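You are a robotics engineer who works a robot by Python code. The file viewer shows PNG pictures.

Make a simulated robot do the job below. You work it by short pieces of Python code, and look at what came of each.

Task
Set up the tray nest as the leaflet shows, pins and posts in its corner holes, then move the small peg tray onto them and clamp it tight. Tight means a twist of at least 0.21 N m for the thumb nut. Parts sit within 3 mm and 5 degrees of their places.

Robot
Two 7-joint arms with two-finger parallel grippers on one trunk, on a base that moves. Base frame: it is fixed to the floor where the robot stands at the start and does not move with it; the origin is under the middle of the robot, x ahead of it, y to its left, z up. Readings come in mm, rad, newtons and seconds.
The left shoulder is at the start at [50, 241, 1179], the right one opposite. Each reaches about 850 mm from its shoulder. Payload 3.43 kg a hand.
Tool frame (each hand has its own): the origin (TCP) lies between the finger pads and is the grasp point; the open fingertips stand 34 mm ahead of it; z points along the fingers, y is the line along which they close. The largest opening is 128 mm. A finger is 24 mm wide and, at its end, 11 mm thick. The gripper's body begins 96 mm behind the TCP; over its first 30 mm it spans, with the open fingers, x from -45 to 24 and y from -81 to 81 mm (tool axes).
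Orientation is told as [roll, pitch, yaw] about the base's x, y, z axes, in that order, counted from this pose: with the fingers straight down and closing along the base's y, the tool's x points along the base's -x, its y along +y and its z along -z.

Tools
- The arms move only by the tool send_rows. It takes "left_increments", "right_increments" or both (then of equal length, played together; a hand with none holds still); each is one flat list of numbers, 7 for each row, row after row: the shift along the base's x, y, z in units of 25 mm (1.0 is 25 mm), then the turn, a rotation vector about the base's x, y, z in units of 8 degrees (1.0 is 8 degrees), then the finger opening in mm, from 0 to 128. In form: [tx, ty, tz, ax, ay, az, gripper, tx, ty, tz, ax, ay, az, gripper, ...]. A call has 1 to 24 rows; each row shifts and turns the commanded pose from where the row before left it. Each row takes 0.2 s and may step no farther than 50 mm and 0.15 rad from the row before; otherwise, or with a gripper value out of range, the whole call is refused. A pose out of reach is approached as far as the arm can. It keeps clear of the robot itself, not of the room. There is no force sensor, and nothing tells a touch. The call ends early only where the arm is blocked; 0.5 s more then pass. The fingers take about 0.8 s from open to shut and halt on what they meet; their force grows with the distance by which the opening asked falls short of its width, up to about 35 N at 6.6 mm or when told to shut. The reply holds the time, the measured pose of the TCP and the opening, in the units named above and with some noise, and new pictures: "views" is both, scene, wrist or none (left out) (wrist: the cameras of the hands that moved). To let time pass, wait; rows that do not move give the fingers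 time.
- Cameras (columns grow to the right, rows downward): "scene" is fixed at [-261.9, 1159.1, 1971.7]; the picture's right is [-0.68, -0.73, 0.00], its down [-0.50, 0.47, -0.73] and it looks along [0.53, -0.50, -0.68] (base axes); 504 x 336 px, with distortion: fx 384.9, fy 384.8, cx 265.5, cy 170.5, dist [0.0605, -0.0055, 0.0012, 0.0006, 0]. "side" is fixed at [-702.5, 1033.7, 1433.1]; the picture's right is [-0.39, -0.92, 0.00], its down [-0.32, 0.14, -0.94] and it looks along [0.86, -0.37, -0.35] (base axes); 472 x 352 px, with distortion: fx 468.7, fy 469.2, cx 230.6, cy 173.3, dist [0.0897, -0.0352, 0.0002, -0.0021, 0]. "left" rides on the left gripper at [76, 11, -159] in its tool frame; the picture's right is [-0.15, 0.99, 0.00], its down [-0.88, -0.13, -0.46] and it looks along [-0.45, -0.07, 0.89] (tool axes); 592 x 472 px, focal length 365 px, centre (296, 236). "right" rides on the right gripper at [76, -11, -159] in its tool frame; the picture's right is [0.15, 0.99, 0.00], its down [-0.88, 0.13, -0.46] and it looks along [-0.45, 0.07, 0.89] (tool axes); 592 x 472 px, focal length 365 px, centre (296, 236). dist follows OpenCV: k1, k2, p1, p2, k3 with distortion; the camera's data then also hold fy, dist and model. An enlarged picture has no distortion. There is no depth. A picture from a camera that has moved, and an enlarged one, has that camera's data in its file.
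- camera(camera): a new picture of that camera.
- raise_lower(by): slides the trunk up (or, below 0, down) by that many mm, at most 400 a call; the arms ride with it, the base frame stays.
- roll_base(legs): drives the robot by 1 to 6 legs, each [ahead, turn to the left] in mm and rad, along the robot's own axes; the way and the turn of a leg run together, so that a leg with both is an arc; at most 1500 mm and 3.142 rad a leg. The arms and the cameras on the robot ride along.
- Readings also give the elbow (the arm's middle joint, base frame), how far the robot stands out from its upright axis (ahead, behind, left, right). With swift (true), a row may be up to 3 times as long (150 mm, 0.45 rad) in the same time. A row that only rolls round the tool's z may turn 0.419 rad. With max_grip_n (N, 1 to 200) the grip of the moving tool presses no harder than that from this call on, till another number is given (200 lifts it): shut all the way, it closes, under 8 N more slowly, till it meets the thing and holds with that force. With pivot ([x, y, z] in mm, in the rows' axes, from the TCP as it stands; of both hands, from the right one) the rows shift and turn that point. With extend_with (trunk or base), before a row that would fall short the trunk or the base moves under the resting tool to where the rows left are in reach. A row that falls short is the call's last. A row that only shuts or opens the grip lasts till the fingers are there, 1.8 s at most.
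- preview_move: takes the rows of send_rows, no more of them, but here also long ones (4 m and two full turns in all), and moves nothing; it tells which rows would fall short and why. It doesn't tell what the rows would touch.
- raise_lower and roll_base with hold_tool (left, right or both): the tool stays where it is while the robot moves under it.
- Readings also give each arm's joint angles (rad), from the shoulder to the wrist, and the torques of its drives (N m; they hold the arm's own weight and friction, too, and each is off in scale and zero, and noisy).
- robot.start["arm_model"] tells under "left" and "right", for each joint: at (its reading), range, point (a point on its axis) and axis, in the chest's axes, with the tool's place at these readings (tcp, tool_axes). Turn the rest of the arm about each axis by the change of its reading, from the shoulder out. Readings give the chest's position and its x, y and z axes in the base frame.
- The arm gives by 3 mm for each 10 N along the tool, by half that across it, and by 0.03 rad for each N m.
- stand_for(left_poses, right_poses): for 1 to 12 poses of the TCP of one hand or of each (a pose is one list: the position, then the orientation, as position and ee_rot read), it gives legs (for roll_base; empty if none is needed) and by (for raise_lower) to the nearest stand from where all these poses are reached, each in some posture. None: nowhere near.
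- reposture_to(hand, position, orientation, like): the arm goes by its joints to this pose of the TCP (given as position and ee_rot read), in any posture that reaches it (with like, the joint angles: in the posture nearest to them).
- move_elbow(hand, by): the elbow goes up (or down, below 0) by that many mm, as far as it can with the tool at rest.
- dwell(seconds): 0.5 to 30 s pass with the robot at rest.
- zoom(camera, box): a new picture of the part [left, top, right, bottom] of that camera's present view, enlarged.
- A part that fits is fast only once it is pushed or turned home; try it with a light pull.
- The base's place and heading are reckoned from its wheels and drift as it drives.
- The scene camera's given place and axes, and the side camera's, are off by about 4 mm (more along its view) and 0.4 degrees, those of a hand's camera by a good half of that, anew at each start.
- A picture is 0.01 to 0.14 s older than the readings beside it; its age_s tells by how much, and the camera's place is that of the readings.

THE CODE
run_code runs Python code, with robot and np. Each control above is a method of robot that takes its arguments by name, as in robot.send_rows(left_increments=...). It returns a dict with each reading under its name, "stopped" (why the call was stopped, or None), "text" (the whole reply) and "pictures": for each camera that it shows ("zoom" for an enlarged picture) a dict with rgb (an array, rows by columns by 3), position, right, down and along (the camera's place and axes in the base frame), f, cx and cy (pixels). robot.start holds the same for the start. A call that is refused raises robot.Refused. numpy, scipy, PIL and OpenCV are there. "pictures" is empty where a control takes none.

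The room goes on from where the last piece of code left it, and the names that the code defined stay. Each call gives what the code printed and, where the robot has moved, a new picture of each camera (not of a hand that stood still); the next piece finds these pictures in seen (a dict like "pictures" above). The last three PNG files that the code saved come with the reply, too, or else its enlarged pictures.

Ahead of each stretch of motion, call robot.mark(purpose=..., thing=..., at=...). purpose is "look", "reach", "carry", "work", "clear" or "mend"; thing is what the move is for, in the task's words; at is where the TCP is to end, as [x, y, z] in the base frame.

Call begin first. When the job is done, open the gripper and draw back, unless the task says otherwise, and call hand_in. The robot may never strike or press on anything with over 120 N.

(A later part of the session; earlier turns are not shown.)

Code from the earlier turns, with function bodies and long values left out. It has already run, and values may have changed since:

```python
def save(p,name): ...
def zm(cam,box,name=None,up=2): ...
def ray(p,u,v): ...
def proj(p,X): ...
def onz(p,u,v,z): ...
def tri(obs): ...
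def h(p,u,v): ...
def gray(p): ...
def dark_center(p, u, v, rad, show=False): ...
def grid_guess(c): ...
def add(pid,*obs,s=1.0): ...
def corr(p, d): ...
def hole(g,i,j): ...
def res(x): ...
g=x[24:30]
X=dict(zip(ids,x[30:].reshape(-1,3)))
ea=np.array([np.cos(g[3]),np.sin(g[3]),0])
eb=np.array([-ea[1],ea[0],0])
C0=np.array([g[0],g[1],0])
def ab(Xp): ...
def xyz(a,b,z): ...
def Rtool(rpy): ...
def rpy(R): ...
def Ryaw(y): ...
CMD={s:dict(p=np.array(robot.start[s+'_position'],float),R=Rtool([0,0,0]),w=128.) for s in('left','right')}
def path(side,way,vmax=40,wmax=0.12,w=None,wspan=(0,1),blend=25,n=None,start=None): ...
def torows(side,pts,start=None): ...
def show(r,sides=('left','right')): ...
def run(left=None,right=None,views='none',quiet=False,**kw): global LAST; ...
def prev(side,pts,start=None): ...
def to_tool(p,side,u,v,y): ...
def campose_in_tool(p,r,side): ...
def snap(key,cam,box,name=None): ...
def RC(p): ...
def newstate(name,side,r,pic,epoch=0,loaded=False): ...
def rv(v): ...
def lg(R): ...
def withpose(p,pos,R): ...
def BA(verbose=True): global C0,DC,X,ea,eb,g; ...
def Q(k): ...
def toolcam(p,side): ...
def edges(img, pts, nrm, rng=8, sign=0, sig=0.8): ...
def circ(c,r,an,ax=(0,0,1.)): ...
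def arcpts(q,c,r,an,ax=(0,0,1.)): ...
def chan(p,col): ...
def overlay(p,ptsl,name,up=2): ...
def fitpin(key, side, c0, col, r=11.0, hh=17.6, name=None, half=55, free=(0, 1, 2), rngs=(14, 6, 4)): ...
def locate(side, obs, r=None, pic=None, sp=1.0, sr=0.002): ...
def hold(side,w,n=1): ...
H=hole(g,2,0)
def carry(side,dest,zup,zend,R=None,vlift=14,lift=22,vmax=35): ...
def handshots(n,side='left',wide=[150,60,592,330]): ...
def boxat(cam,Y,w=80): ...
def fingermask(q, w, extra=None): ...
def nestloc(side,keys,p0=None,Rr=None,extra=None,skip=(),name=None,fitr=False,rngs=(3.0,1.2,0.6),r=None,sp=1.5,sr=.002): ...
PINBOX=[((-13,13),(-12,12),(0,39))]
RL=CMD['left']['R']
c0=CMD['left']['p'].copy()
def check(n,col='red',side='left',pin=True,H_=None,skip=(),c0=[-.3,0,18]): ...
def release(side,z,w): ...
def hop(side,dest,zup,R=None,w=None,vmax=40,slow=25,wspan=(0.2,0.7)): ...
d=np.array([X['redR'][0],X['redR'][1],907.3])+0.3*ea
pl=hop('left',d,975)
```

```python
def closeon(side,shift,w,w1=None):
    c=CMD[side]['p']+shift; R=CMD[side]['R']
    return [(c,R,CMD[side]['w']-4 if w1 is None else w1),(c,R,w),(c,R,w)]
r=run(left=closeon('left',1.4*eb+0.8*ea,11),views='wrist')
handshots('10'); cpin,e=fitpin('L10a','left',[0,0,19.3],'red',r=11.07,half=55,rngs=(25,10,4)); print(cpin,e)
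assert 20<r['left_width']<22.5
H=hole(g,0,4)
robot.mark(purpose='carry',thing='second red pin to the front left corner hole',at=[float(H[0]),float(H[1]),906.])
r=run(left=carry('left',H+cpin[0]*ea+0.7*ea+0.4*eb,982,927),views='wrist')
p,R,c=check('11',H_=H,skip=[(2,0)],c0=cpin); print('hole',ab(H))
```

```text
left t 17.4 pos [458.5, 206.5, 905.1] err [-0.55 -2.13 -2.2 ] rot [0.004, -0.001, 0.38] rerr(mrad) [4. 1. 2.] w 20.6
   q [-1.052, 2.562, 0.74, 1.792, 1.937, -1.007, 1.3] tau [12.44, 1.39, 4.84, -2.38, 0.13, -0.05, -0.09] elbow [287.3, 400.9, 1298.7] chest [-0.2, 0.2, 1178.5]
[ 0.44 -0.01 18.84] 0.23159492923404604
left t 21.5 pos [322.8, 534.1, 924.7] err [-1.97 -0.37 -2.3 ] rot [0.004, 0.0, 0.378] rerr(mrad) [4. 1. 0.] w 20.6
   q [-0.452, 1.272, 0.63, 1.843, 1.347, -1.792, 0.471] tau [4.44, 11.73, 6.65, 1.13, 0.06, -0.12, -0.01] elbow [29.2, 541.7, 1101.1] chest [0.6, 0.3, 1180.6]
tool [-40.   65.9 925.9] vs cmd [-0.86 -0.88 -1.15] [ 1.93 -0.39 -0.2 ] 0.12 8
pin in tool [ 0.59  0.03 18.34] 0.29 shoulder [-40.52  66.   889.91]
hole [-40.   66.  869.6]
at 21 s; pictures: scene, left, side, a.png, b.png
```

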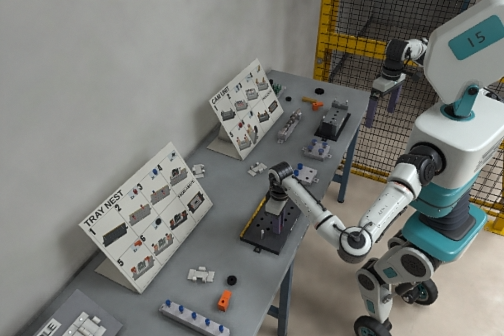

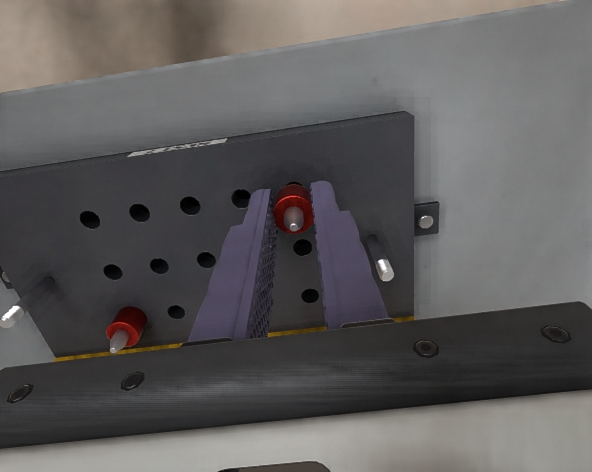

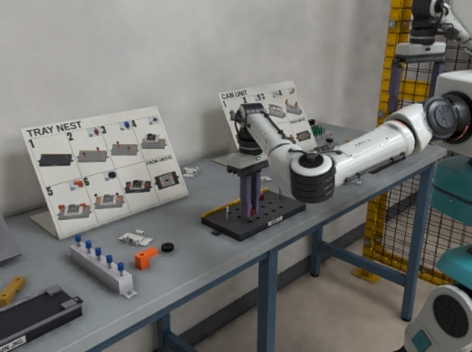

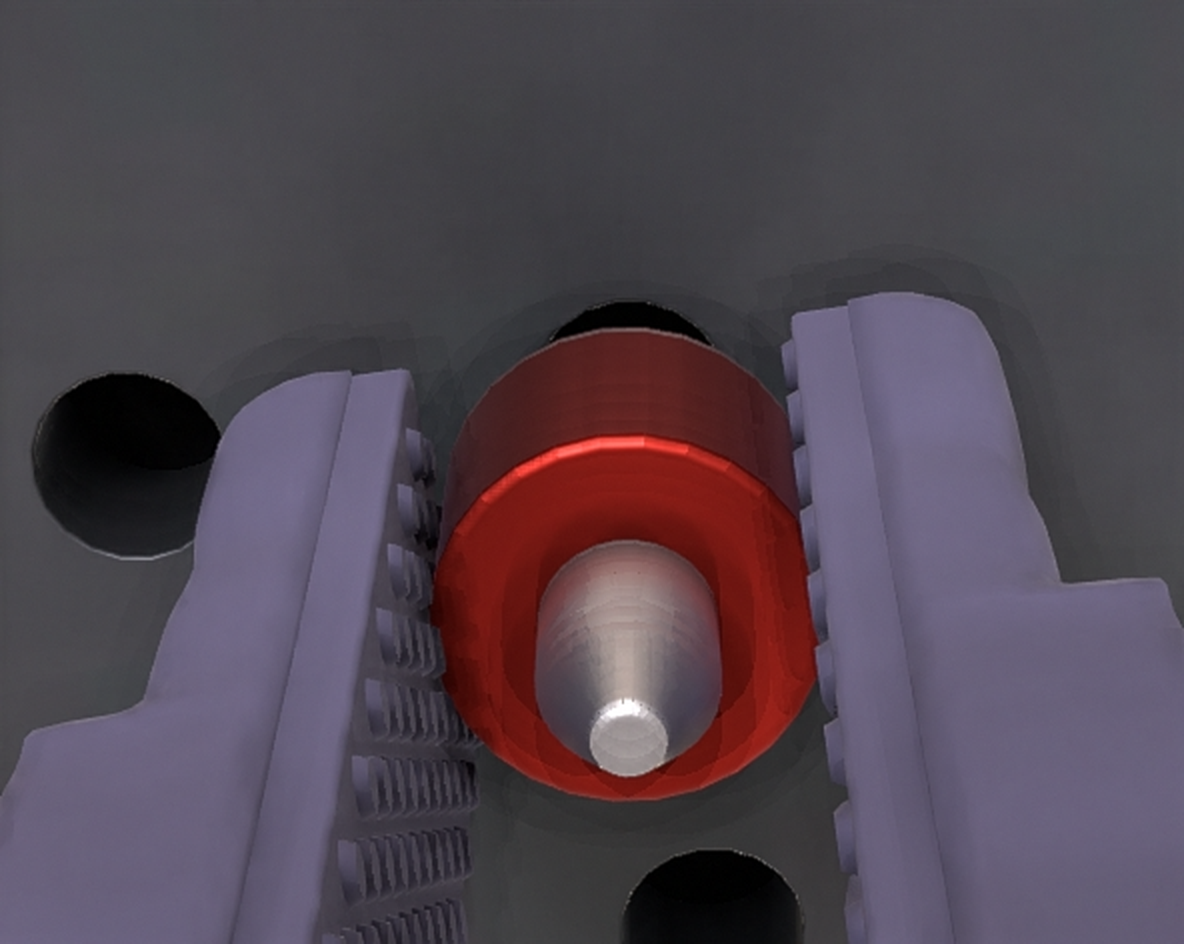

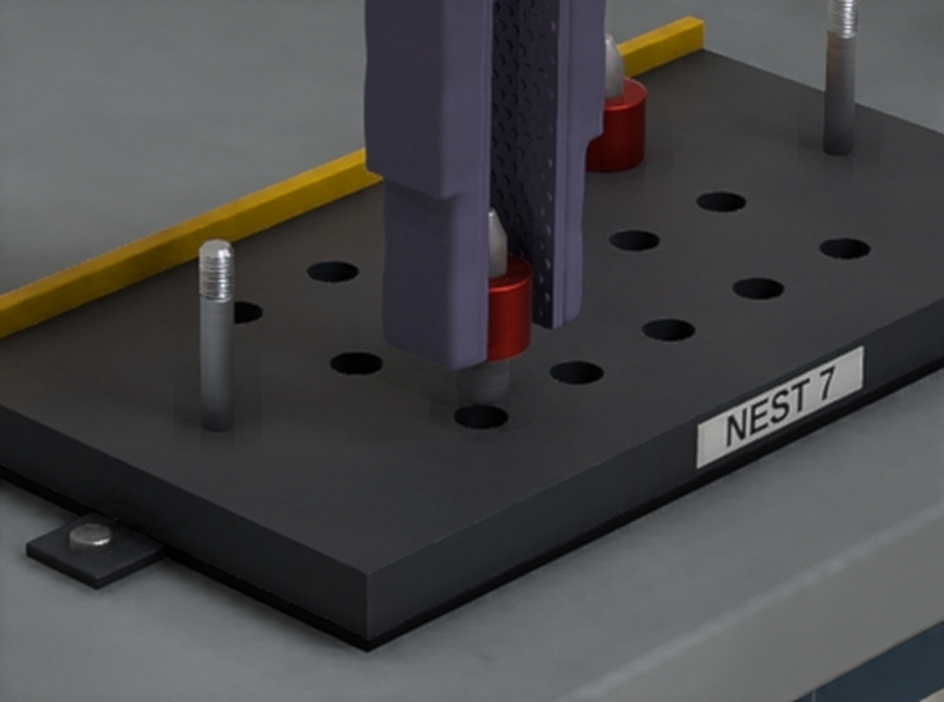

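```python
def insert(side,dxy,zs,w=None):
    c0=CMD[side]['p'].copy(); R=CMD[side]['R']; w=CMD[side]['w'] if w is None else w
    return [(np.array([c0[0],c0[1],z])+dxy*(0.7 if k==0 else 1),R,w) for k,z in enumerate(zs)]
robot.mark(purpose='work',thing='press the second red pin home',at=[float(H[0]),float(H[1]),906.])
r=run(left=insert('left',0.5*ea+0.1*eb,[925,922,919,916,912.5,908.5,905,902.5]),views='wrist')
p,R,c=check('12',H_=H,skip=[(2,0)],c0=cpin)
```

```text
left t 23.2 pos [325.2, 534.6, 906.5] err [ 0.   -0.15  4.  ] rot [0.006, -0.001, 0.378] rerr(mrad) [6. 1. 0.] w 20.6
   q [-0.457, 1.262, 0.578, 1.831, 1.323, -1.737, 0.464] tau [2.89, 9.87, 3.35, 0.0, -0.08, 0.79, -0.05] elbow [29.0, 540.4, 1098.0] chest [-0.1, -1.0, 1179.8]
tool [-39.2  65.5 906.8] vs cmd [-0.48 -1.25  4.31] [5.29 0.86 0.28] 0.12 9
pin in tool [ 0.92  0.08 17.65] 0.29 shoulder [-40.13  65.8  871.56]
at 23 s; pictures: scene, left, side, a.png, b.png
```

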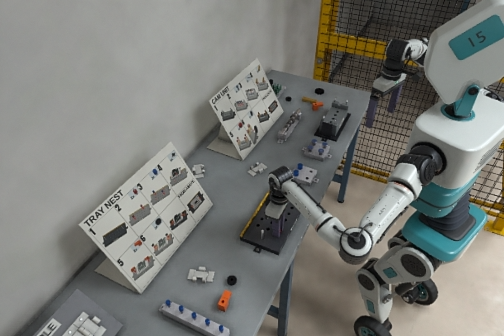

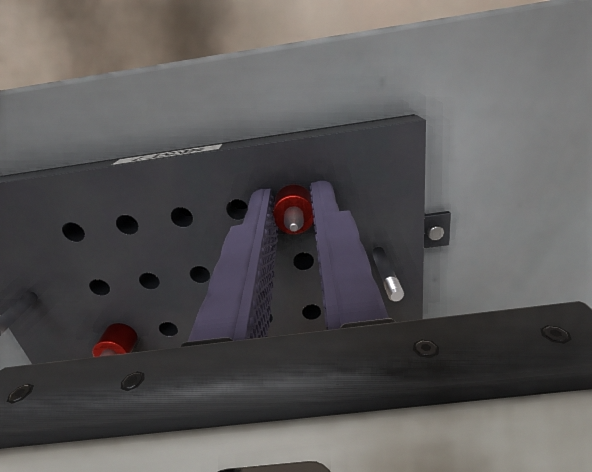

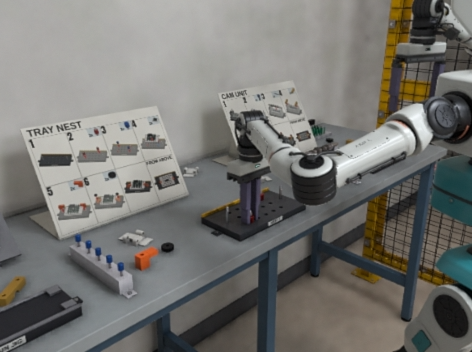

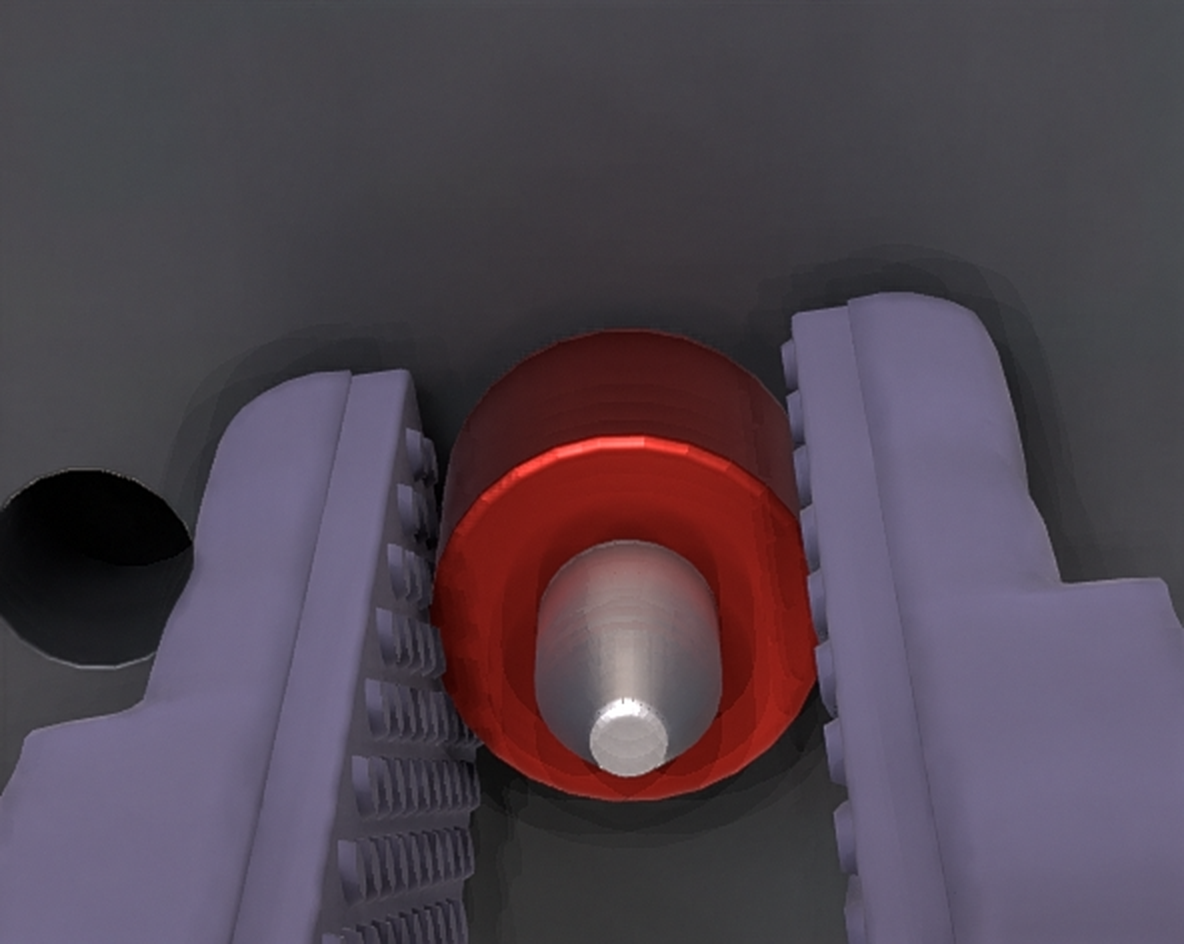

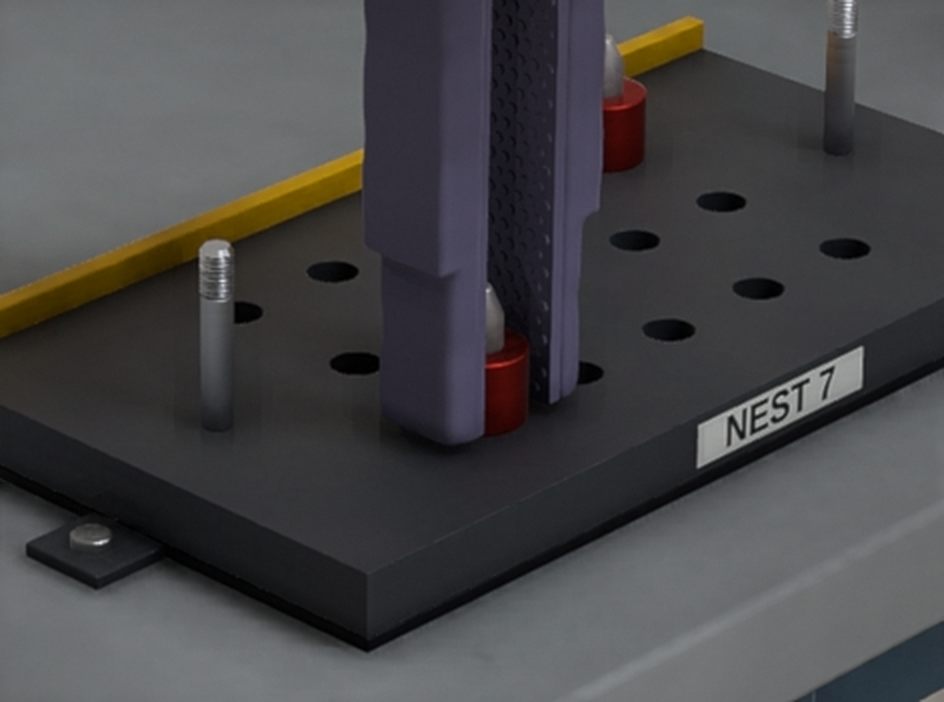

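```python
c0=CMD['left']['p']
robot.mark(purpose='clear',thing='second red pin',at=[float(c0[0]),float(c0[1]),907.])
r=run(left=release('left',907,38),quiet=True)
d=np.array([X['blueL'][0],X['blueL'][1],907.3])+0.7*ea+1.2*eb
robot.mark(purpose='reach',thing='first blue post',at=[float(v) for v in d])
r=run(left=hop('left',d,975),views='wrist')
handshots('13'); print(fitpin('L13a','left',[0,0,19.3],'blue',r=11.07,half=80,rngs=(30,10,4),name='a.png'))
snap('D13','side',boxat('side',H+[0,0,15]),'b.png');
```

```text
left t 27.6 pos [487.7, 267.9, 907.5] err [-1.09 -0.86  0.2 ] rot [-0.001, -0.004, 0.381] rerr(mrad) [ 1. -4.  3.] w 37.6
   q [-1.058, 2.466, 0.695, 1.669, 1.969, -1.035, 1.086] tau [12.57, 2.97, 5.27, -2.78, 0.1, -0.09, 0.02] elbow [273.2, 427.3, 1287.2] chest [-0.1, -0.3, 1178.2]
(array([ 0.2 , -0.93, 18.73]), 0.2292919112174994)
at 28 s; pictures: scene, left, side, a.png, b.png
```

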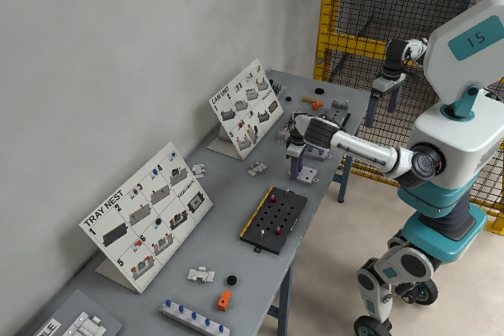

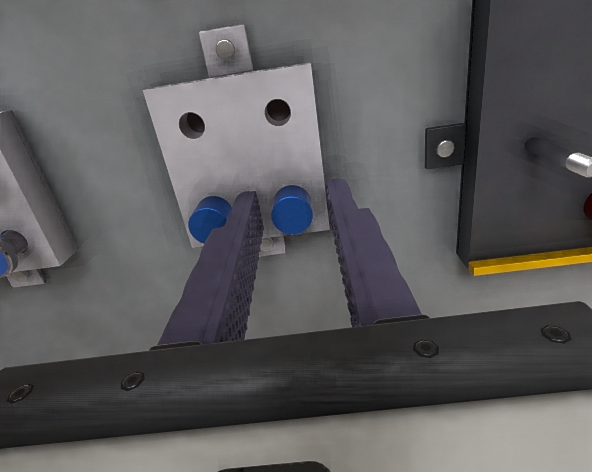

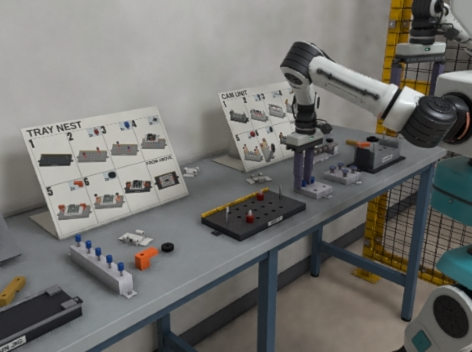

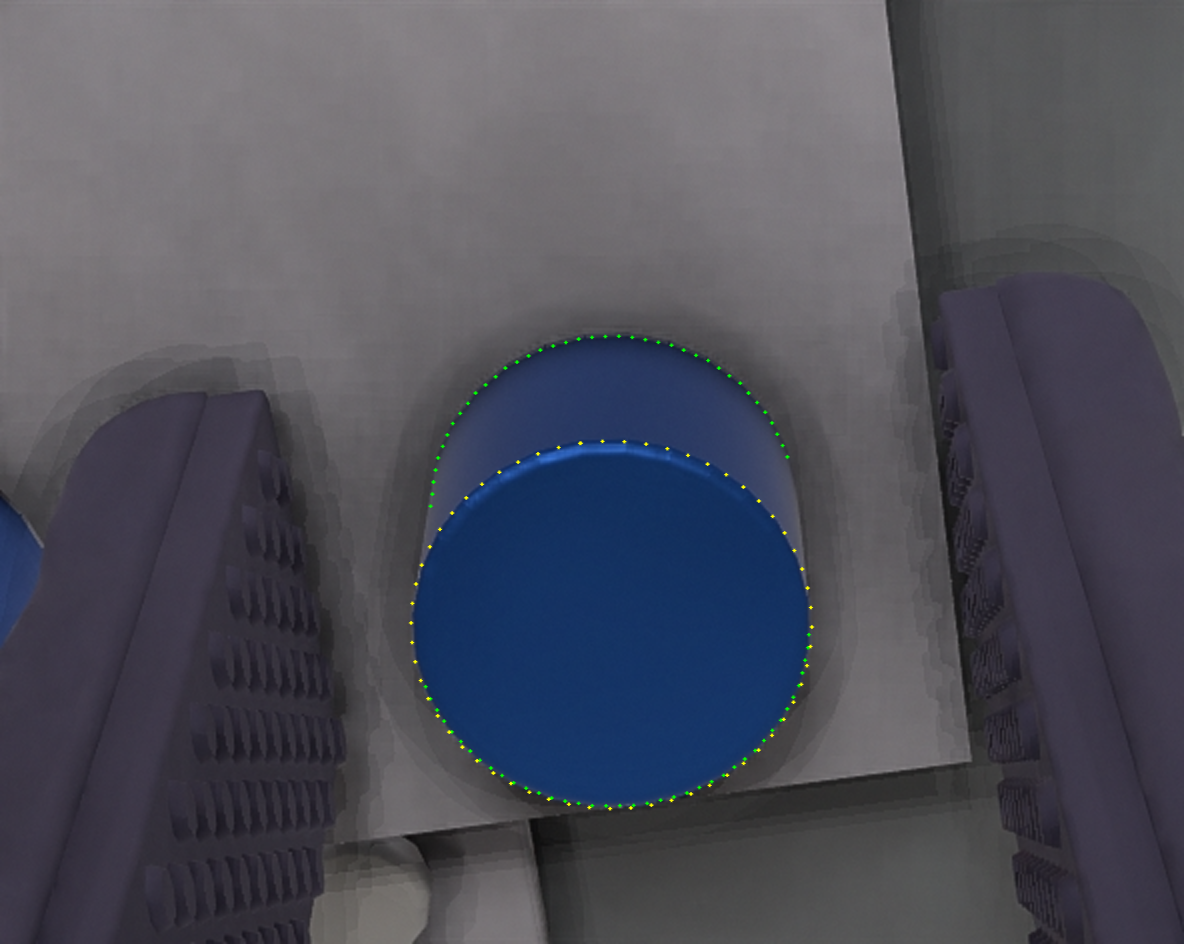

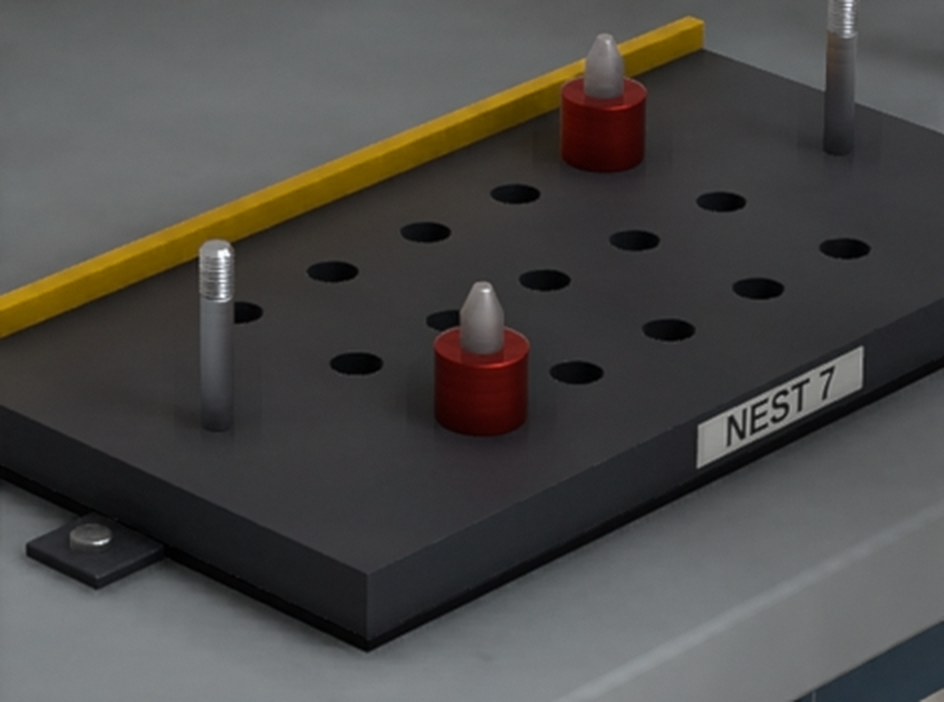

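```python
r=run(left=closeon('left',-0.8*eb,11),views='wrist',quiet=True)
handshots('14'); cpin,e=fitpin('L14a','left',[0,0,19.],'blue',r=11.07,half=55,rngs=(25,10,4)); print(cpin,e,r['left_width'])
assert 20<r['left_width']<22.5
H=hole(g,0,0)
robot.mark(purpose='carry',thing='first blue post to the front right corner hole',at=[float(H[0]),float(H[1]),906.])
r=run(left=carry('left',H+cpin[0]*ea+0.9*ea+0.4*eb,982,927),views='wrist')
def check(n,col='red',side='left',pin=True,H_=None,skip=(),c0=[-.3,0,18]):
    k=handshots(n,side); snap(k+'m',side,[170,100,460,332],None); snap(k+'o',side,[302,100,592,332],None); snap(k+'q',side,[0,100,290,332],None); snap(k+'t',side,[100,0,492,200],None)
    p,R,e,m=nestloc(side,[k+'m',k+'o',k+'q',k+'t'],extra=PINBOX,skip=skip)
    print('tool',ab(p),'vs cmd',p-CMD[side]['p'],lg(R@CMD[side]['R'].T)*1000,round(e,2),m)
    c=None
    if pin:
        c,e=fitpin(k+'a',side,c0,col,r=11.07,half=55,free=(0,1)); Y=p+R@(c+[0,0,17.6])-C0; print('pin in tool',c,round(e,2),'shoulder',np.round([Y@ea,Y@eb,Y[2]],2))
    if H_ is not None: snap('D'+n,'side',boxat('side',H_+[0,0,15]),'b.png')
    return p,R,c
SK=[(2,0),(0,4)]
p,R,c=check('15','blue',H_=H,skip=SK,c0=cpin); print('hole',ab(H))
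```

```text
[ 0.65  0.   18.78] 0.1894098224850473 20.5
left t 31.6 pos [374.6, 410.9, 925.5] err [ 0.85 -0.97 -1.5 ] rot [0.001, -0.002, 0.38] rerr(mrad) [ 2. -1.  2.] w 20.5
   q [-0.625, 1.813, 0.443, 1.991, 1.672, -1.314, 0.913] tau [7.53, 8.12, 6.08, -1.28, -0.05, -0.09, -0.08] elbow [113.3, 540.6, 1239.0] chest [0.4, 0.5, 1178.5]
tool [-38.5 -67.7 925.9] vs cmd [ 0.74 -1.99 -1.06] [ 3.88 -4.5   1.55] 0.14 23
pin in tool [ 0.7   0.02 18.78] 0.64 shoulder [-38.98 -67.65 889.56]
hole [-40.  -66.  869.6]
at 32 s; pictures: scene, left, side, a.png, b.png
```

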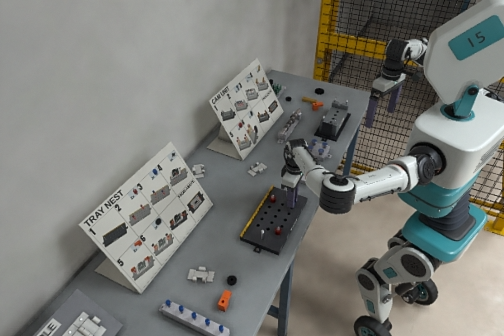

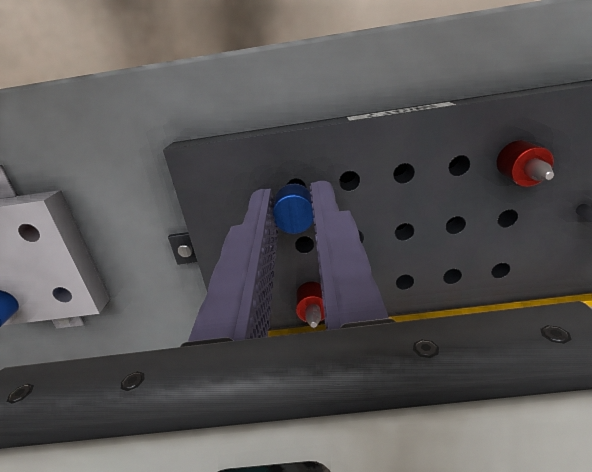

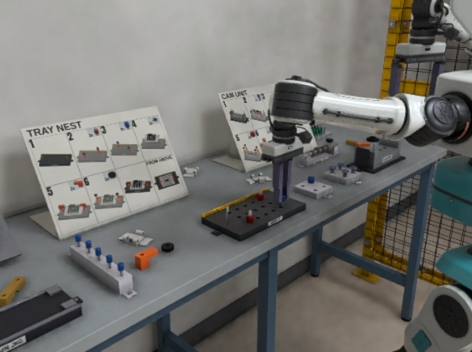

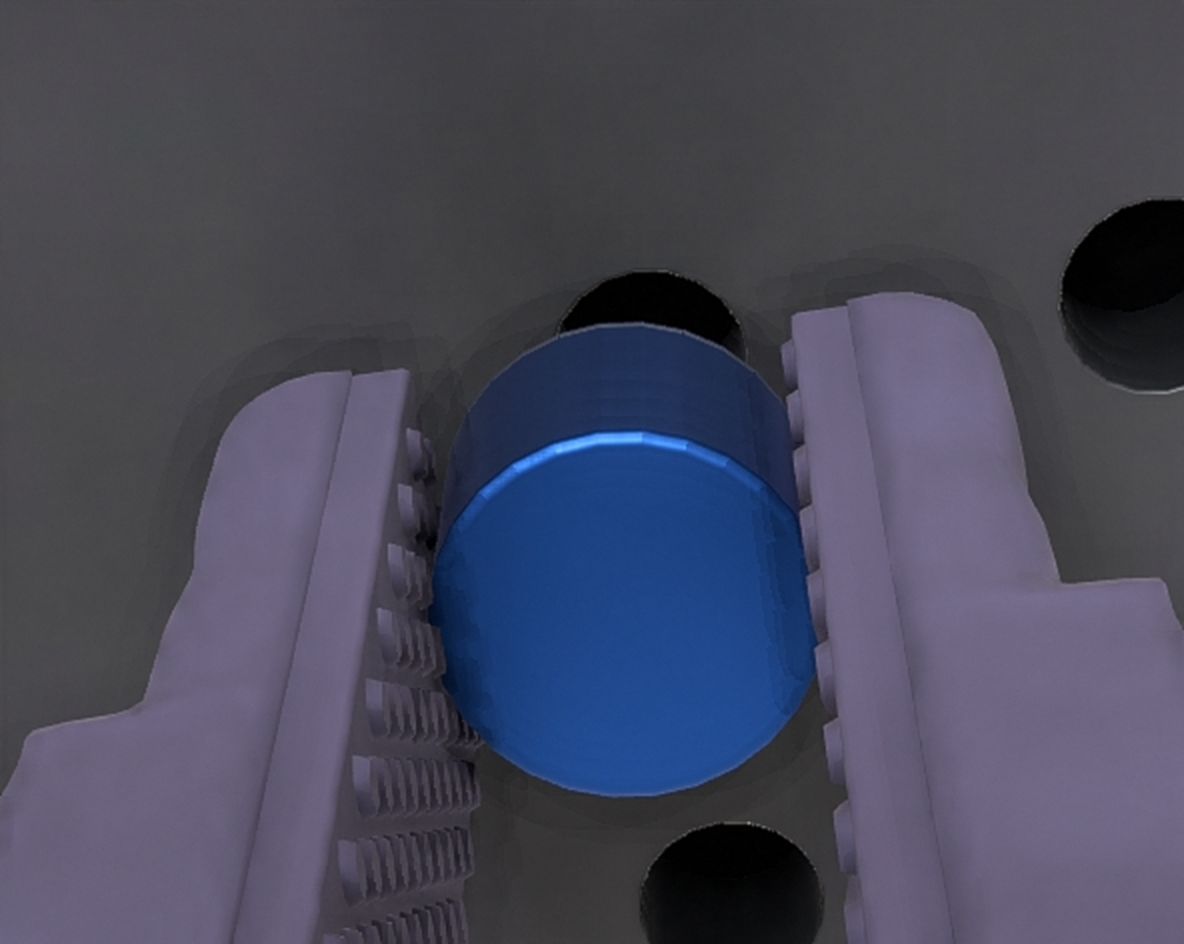

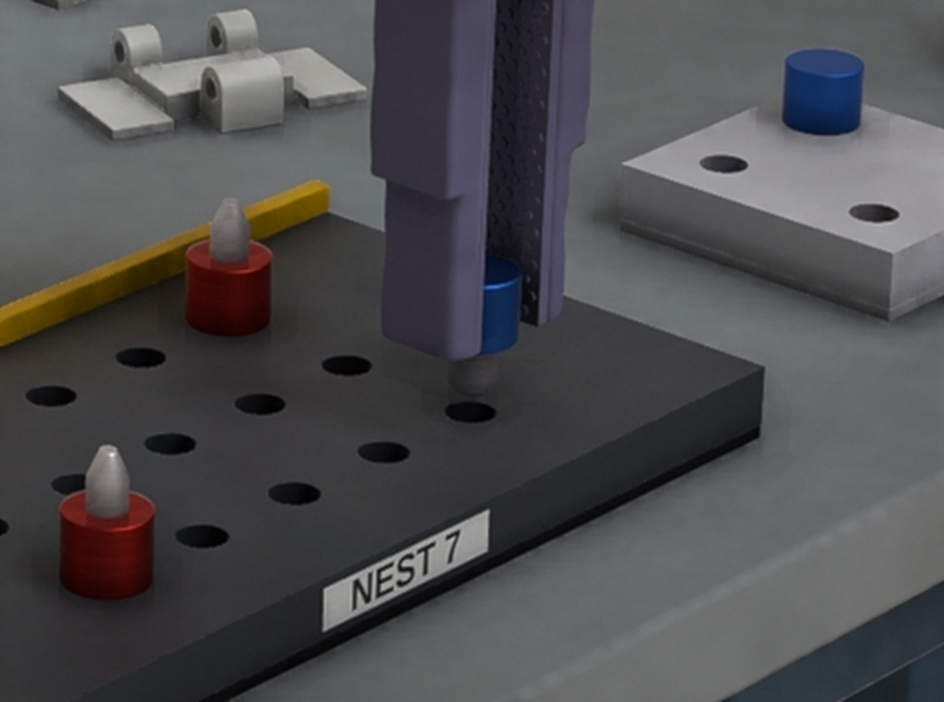

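```python
r=run(left=insert('left',-0.9*ea+1.45*eb,[925.5,923,920,917.5,915.5]),views='wrist')
p,R,c=check('16','blue',H_=H,skip=SK,c0=cpin); print('hole',ab(H))
ok=abs(p[2]-CMD['left']['p'][2])<1.6
if ok:
    robot.mark(purpose='work',thing='press the first blue post home',at=[float(H[0]),float(H[1]),906.])
    r=run(left=insert('left',0*ea,[912.5,908.5,905,902.5]),views='wrist')
    p,R,c=check('17','blue',H_=H,skip=SK,c0=cpin)
```

```text
left t 32.9 pos [372.3, 411.2, 914.6] err [-0.08 -1.68 -0.9 ] rot [-0.001, -0.001, 0.38] rerr(mrad) [-1. -1.  2.] w 20.5
   q [-0.644, 1.808, 0.429, 1.991, 1.653, -1.286, 0.911] tau [6.61, 8.01, 6.16, -1.03, -0.04, -0.02, -0.06] elbow [111.8, 538.7, 1232.5] chest [0.4, 0.5, 1178.5]
tool [-39.6 -65.7 915.4] vs cmd [ 0.37 -1.53 -0.09] [ 2.18 -2.96  2.47] 0.13 25
pin in tool [ 0.7   0.   18.78] 0.6 shoulder [-40.12 -65.68 879.02]
hole [-40.  -66.  869.6]
left t 33.8 pos [373.1, 411.3, 906.0] err [ 0.72 -1.58  3.5 ] rot [0.002, -0.003, 0.379] rerr(mrad) [ 3. -2.  1.] w 20.5
   q [-0.672, 1.82, 0.422, 1.984, 1.644, -1.251, 0.913] tau [3.73, 7.74, 3.19, -1.0, 0.04, 0.81, -0.07] elbow [117.6, 542.6, 1236.1] chest [-1.9, 0.2, 1178.9]
tool [-39.6 -65.7 906.6] vs cmd [ 0.3  -1.59  4.09] [ 4.07 -5.14  1.57] 0.13 23
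pin in tool [ 0.73  0.02 18.78] 0.86 shoulder [-40.14 -65.66 870.2 ]
at 34 s; pictures: scene, left, side, a.png, b.png
```

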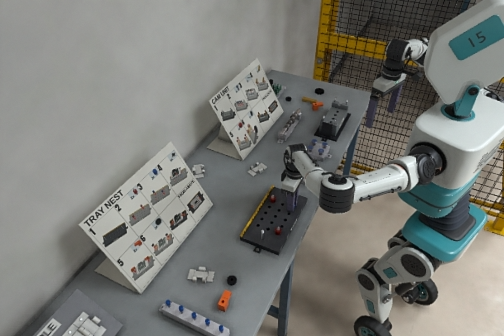

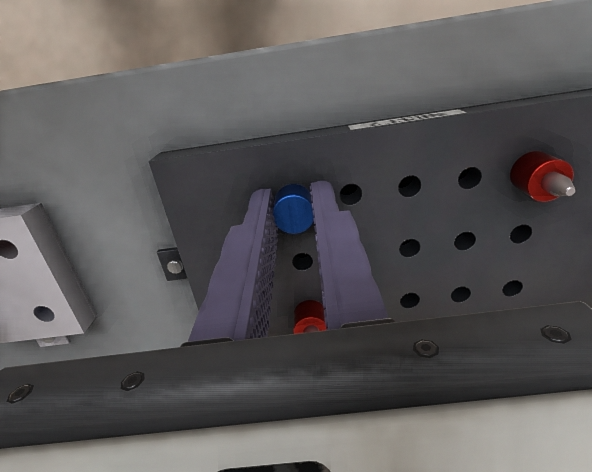

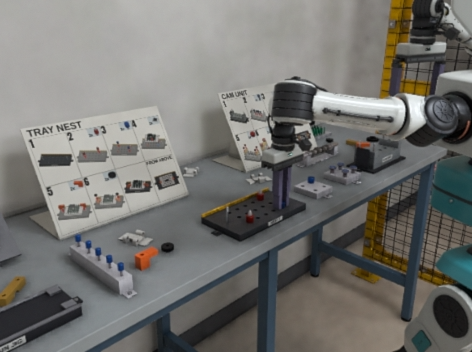

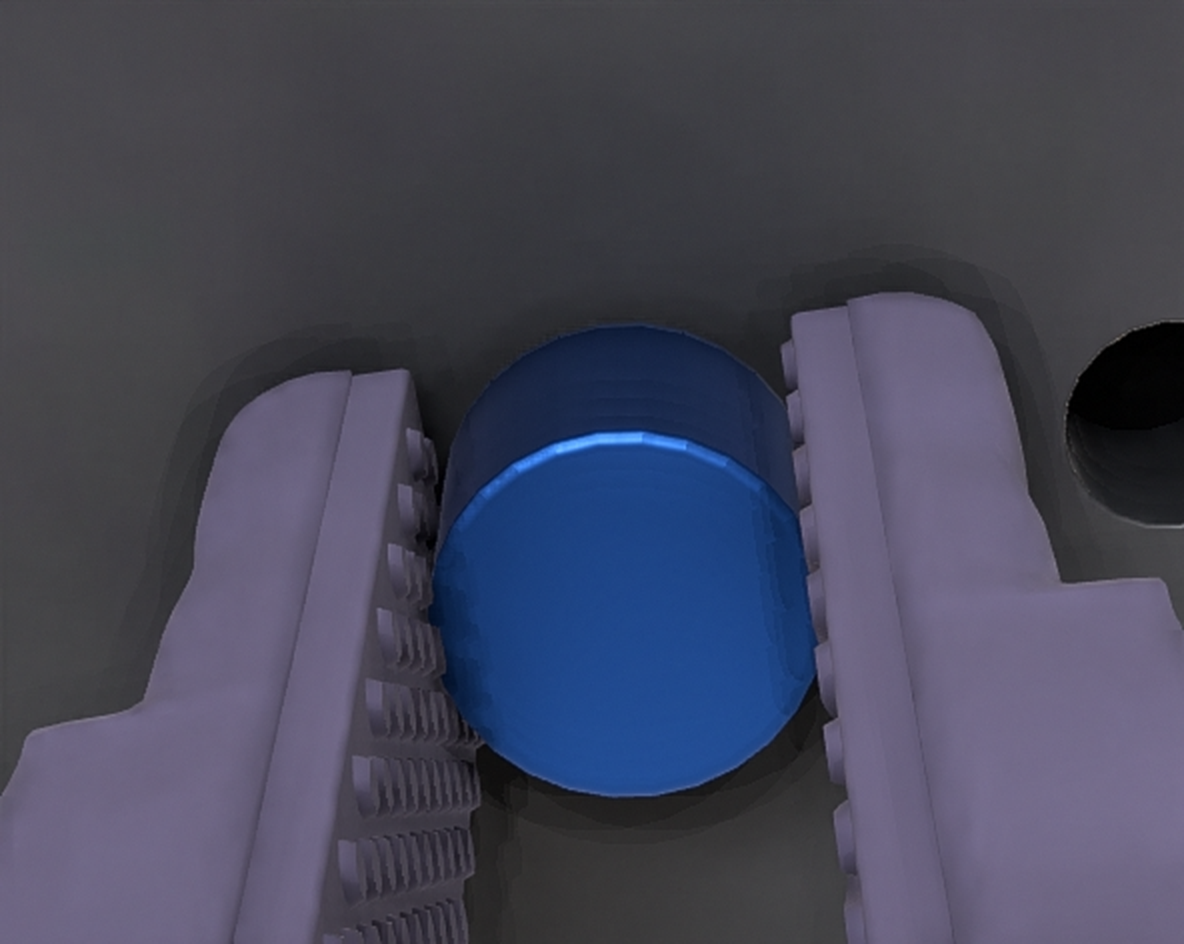

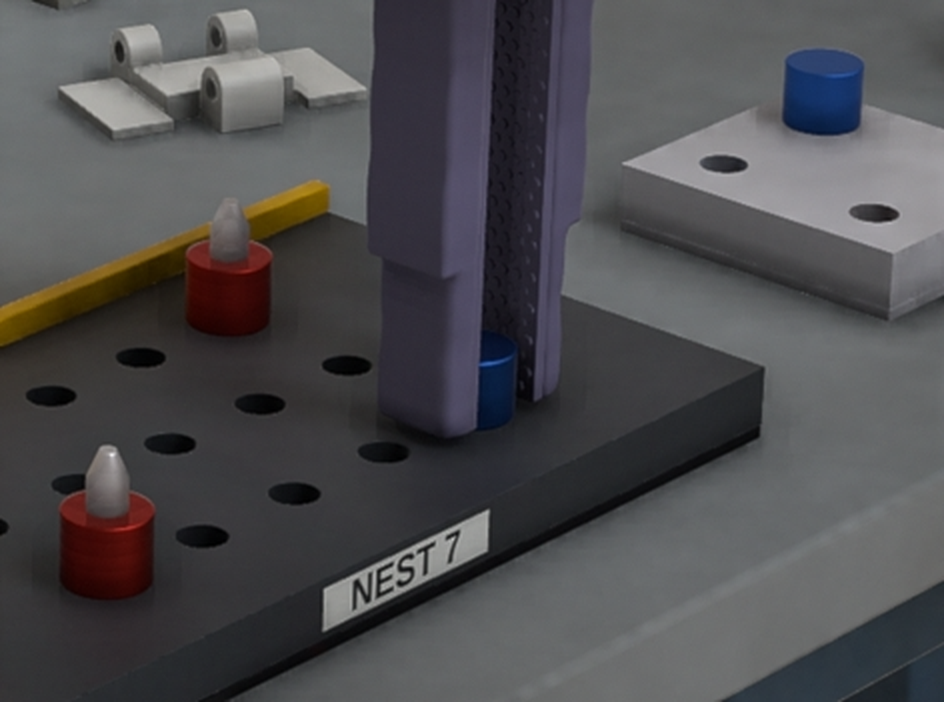

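```python
c0=CMD['left']['p']
robot.mark(purpose='clear',thing='first blue post',at=[float(c0[0]),float(c0[1]),907.])
r=run(left=release('left',907,38),quiet=True)
d=np.array([X['blueR'][0],X['blueR'][1],907.3])+0.4*ea+0.7*eb
robot.mark(purpose='reach',thing='second blue post',at=[float(v) for v in d])
r=run(left=hop('left',d,975),views='wrist')
handshots('18'); cp,e=fitpin('L18a','left',[0,0,19.3],'blue',r=11.07,half=80,rngs=(30,10,4),name='a.png'); print(cp,e)
```

```text
left t 37.8 pos [505.6, 225.7, 906.2] err [ 0.21 -0.64 -1.1 ] rot [0.002, -0.001, 0.379] rerr(mrad) [ 2. -0.  1.] w 37.8
   q [-1.14, 2.564, 0.803, 1.587, 1.969, -1.08, 1.147] tau [13.5, 1.12, 5.3, -2.68, -0.06, 0.04, 0.01] elbow [299.4, 396.6, 1277.5] chest [-0.2, -0.6, 1176.6]
[ 0.22 -0.31 18.92] 0.2905094433302051
at 38 s; pictures: scene, left, side, a.png
```

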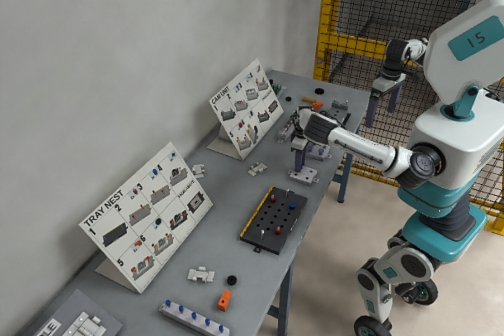

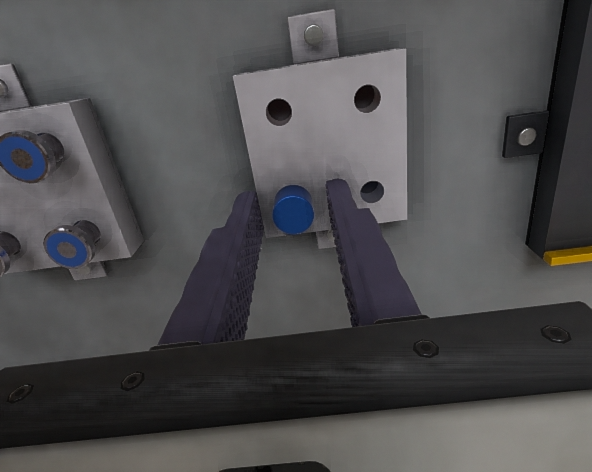

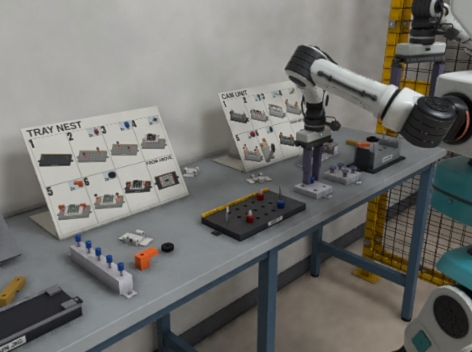

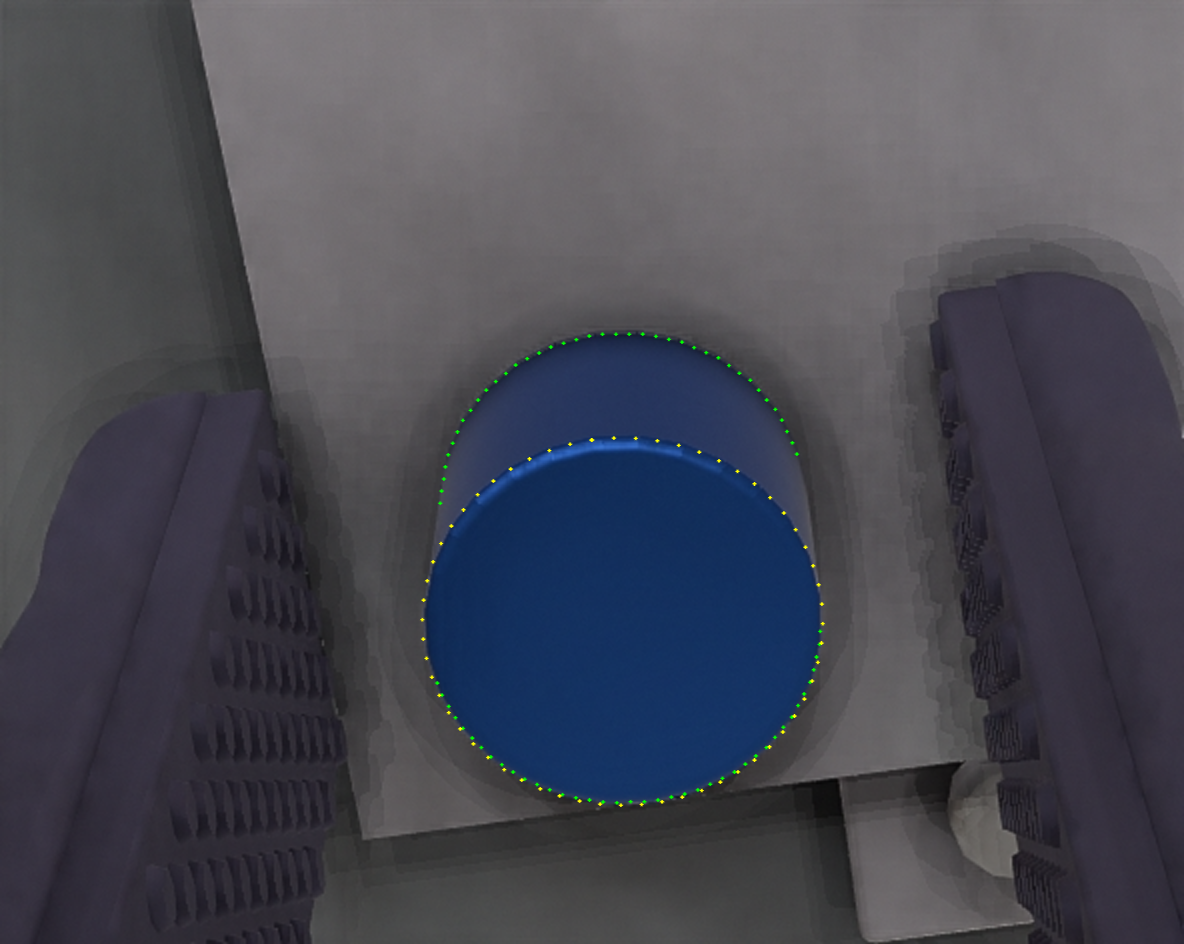

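```python
r=run(left=hold('left',11,2),views='wrist',quiet=True)
handshots('19'); cpin,e=fitpin('L19a','left',[0,0,19.],'blue',r=11.07,half=55,rngs=(25,10,4)); print(cpin,e,r['left_width'])
assert 20<r['left_width']<22.5
H=hole(g,2,4)
robot.mark(purpose='carry',thing='second blue post to the back left corner hole',at=[float(H[0]),float(H[1]),906.])
r=run(left=carry('left',H+cpin[0]*ea+0.9*ea+0.7*eb,982,927),views='wrist')
SK=[(2,0),(0,4),(0,0)]
p,R,c=check('20','blue',H_=H,skip=SK,c0=cpin); print('hole',ab(H))
```

```text
[ 0.1  -0.   18.79] 0.20666250146902684 20.9
left t 42.8 pos [400.8, 565.0, 926.2] err [ 1.92  0.87 -0.8 ] rot [0.002, 0.0, 0.378] rerr(mrad) [2. 1. 0.] w 20.9
   q [-0.731, 1.74, 0.545, 1.485, 1.714, -1.391, 0.382] tau [8.13, 9.94, 6.19, -0.96, -0.06, -0.01, -0.03] elbow [103.1, 543.1, 1213.5] chest [-0.2, -0.6, 1176.2]
tool [ 42.5  65.9 926.1] vs cmd [ 1.73 -0.22 -0.9 ] [ 1.09 -3.83  0.55] 0.12 22
pin in tool [ 0.11  0.   18.79] 0.92 shoulder [ 42.55  65.86 889.71]
hole [ 40.   66.  869.6]
at 43 s; pictures: scene, left, side, a.png, b.png
```

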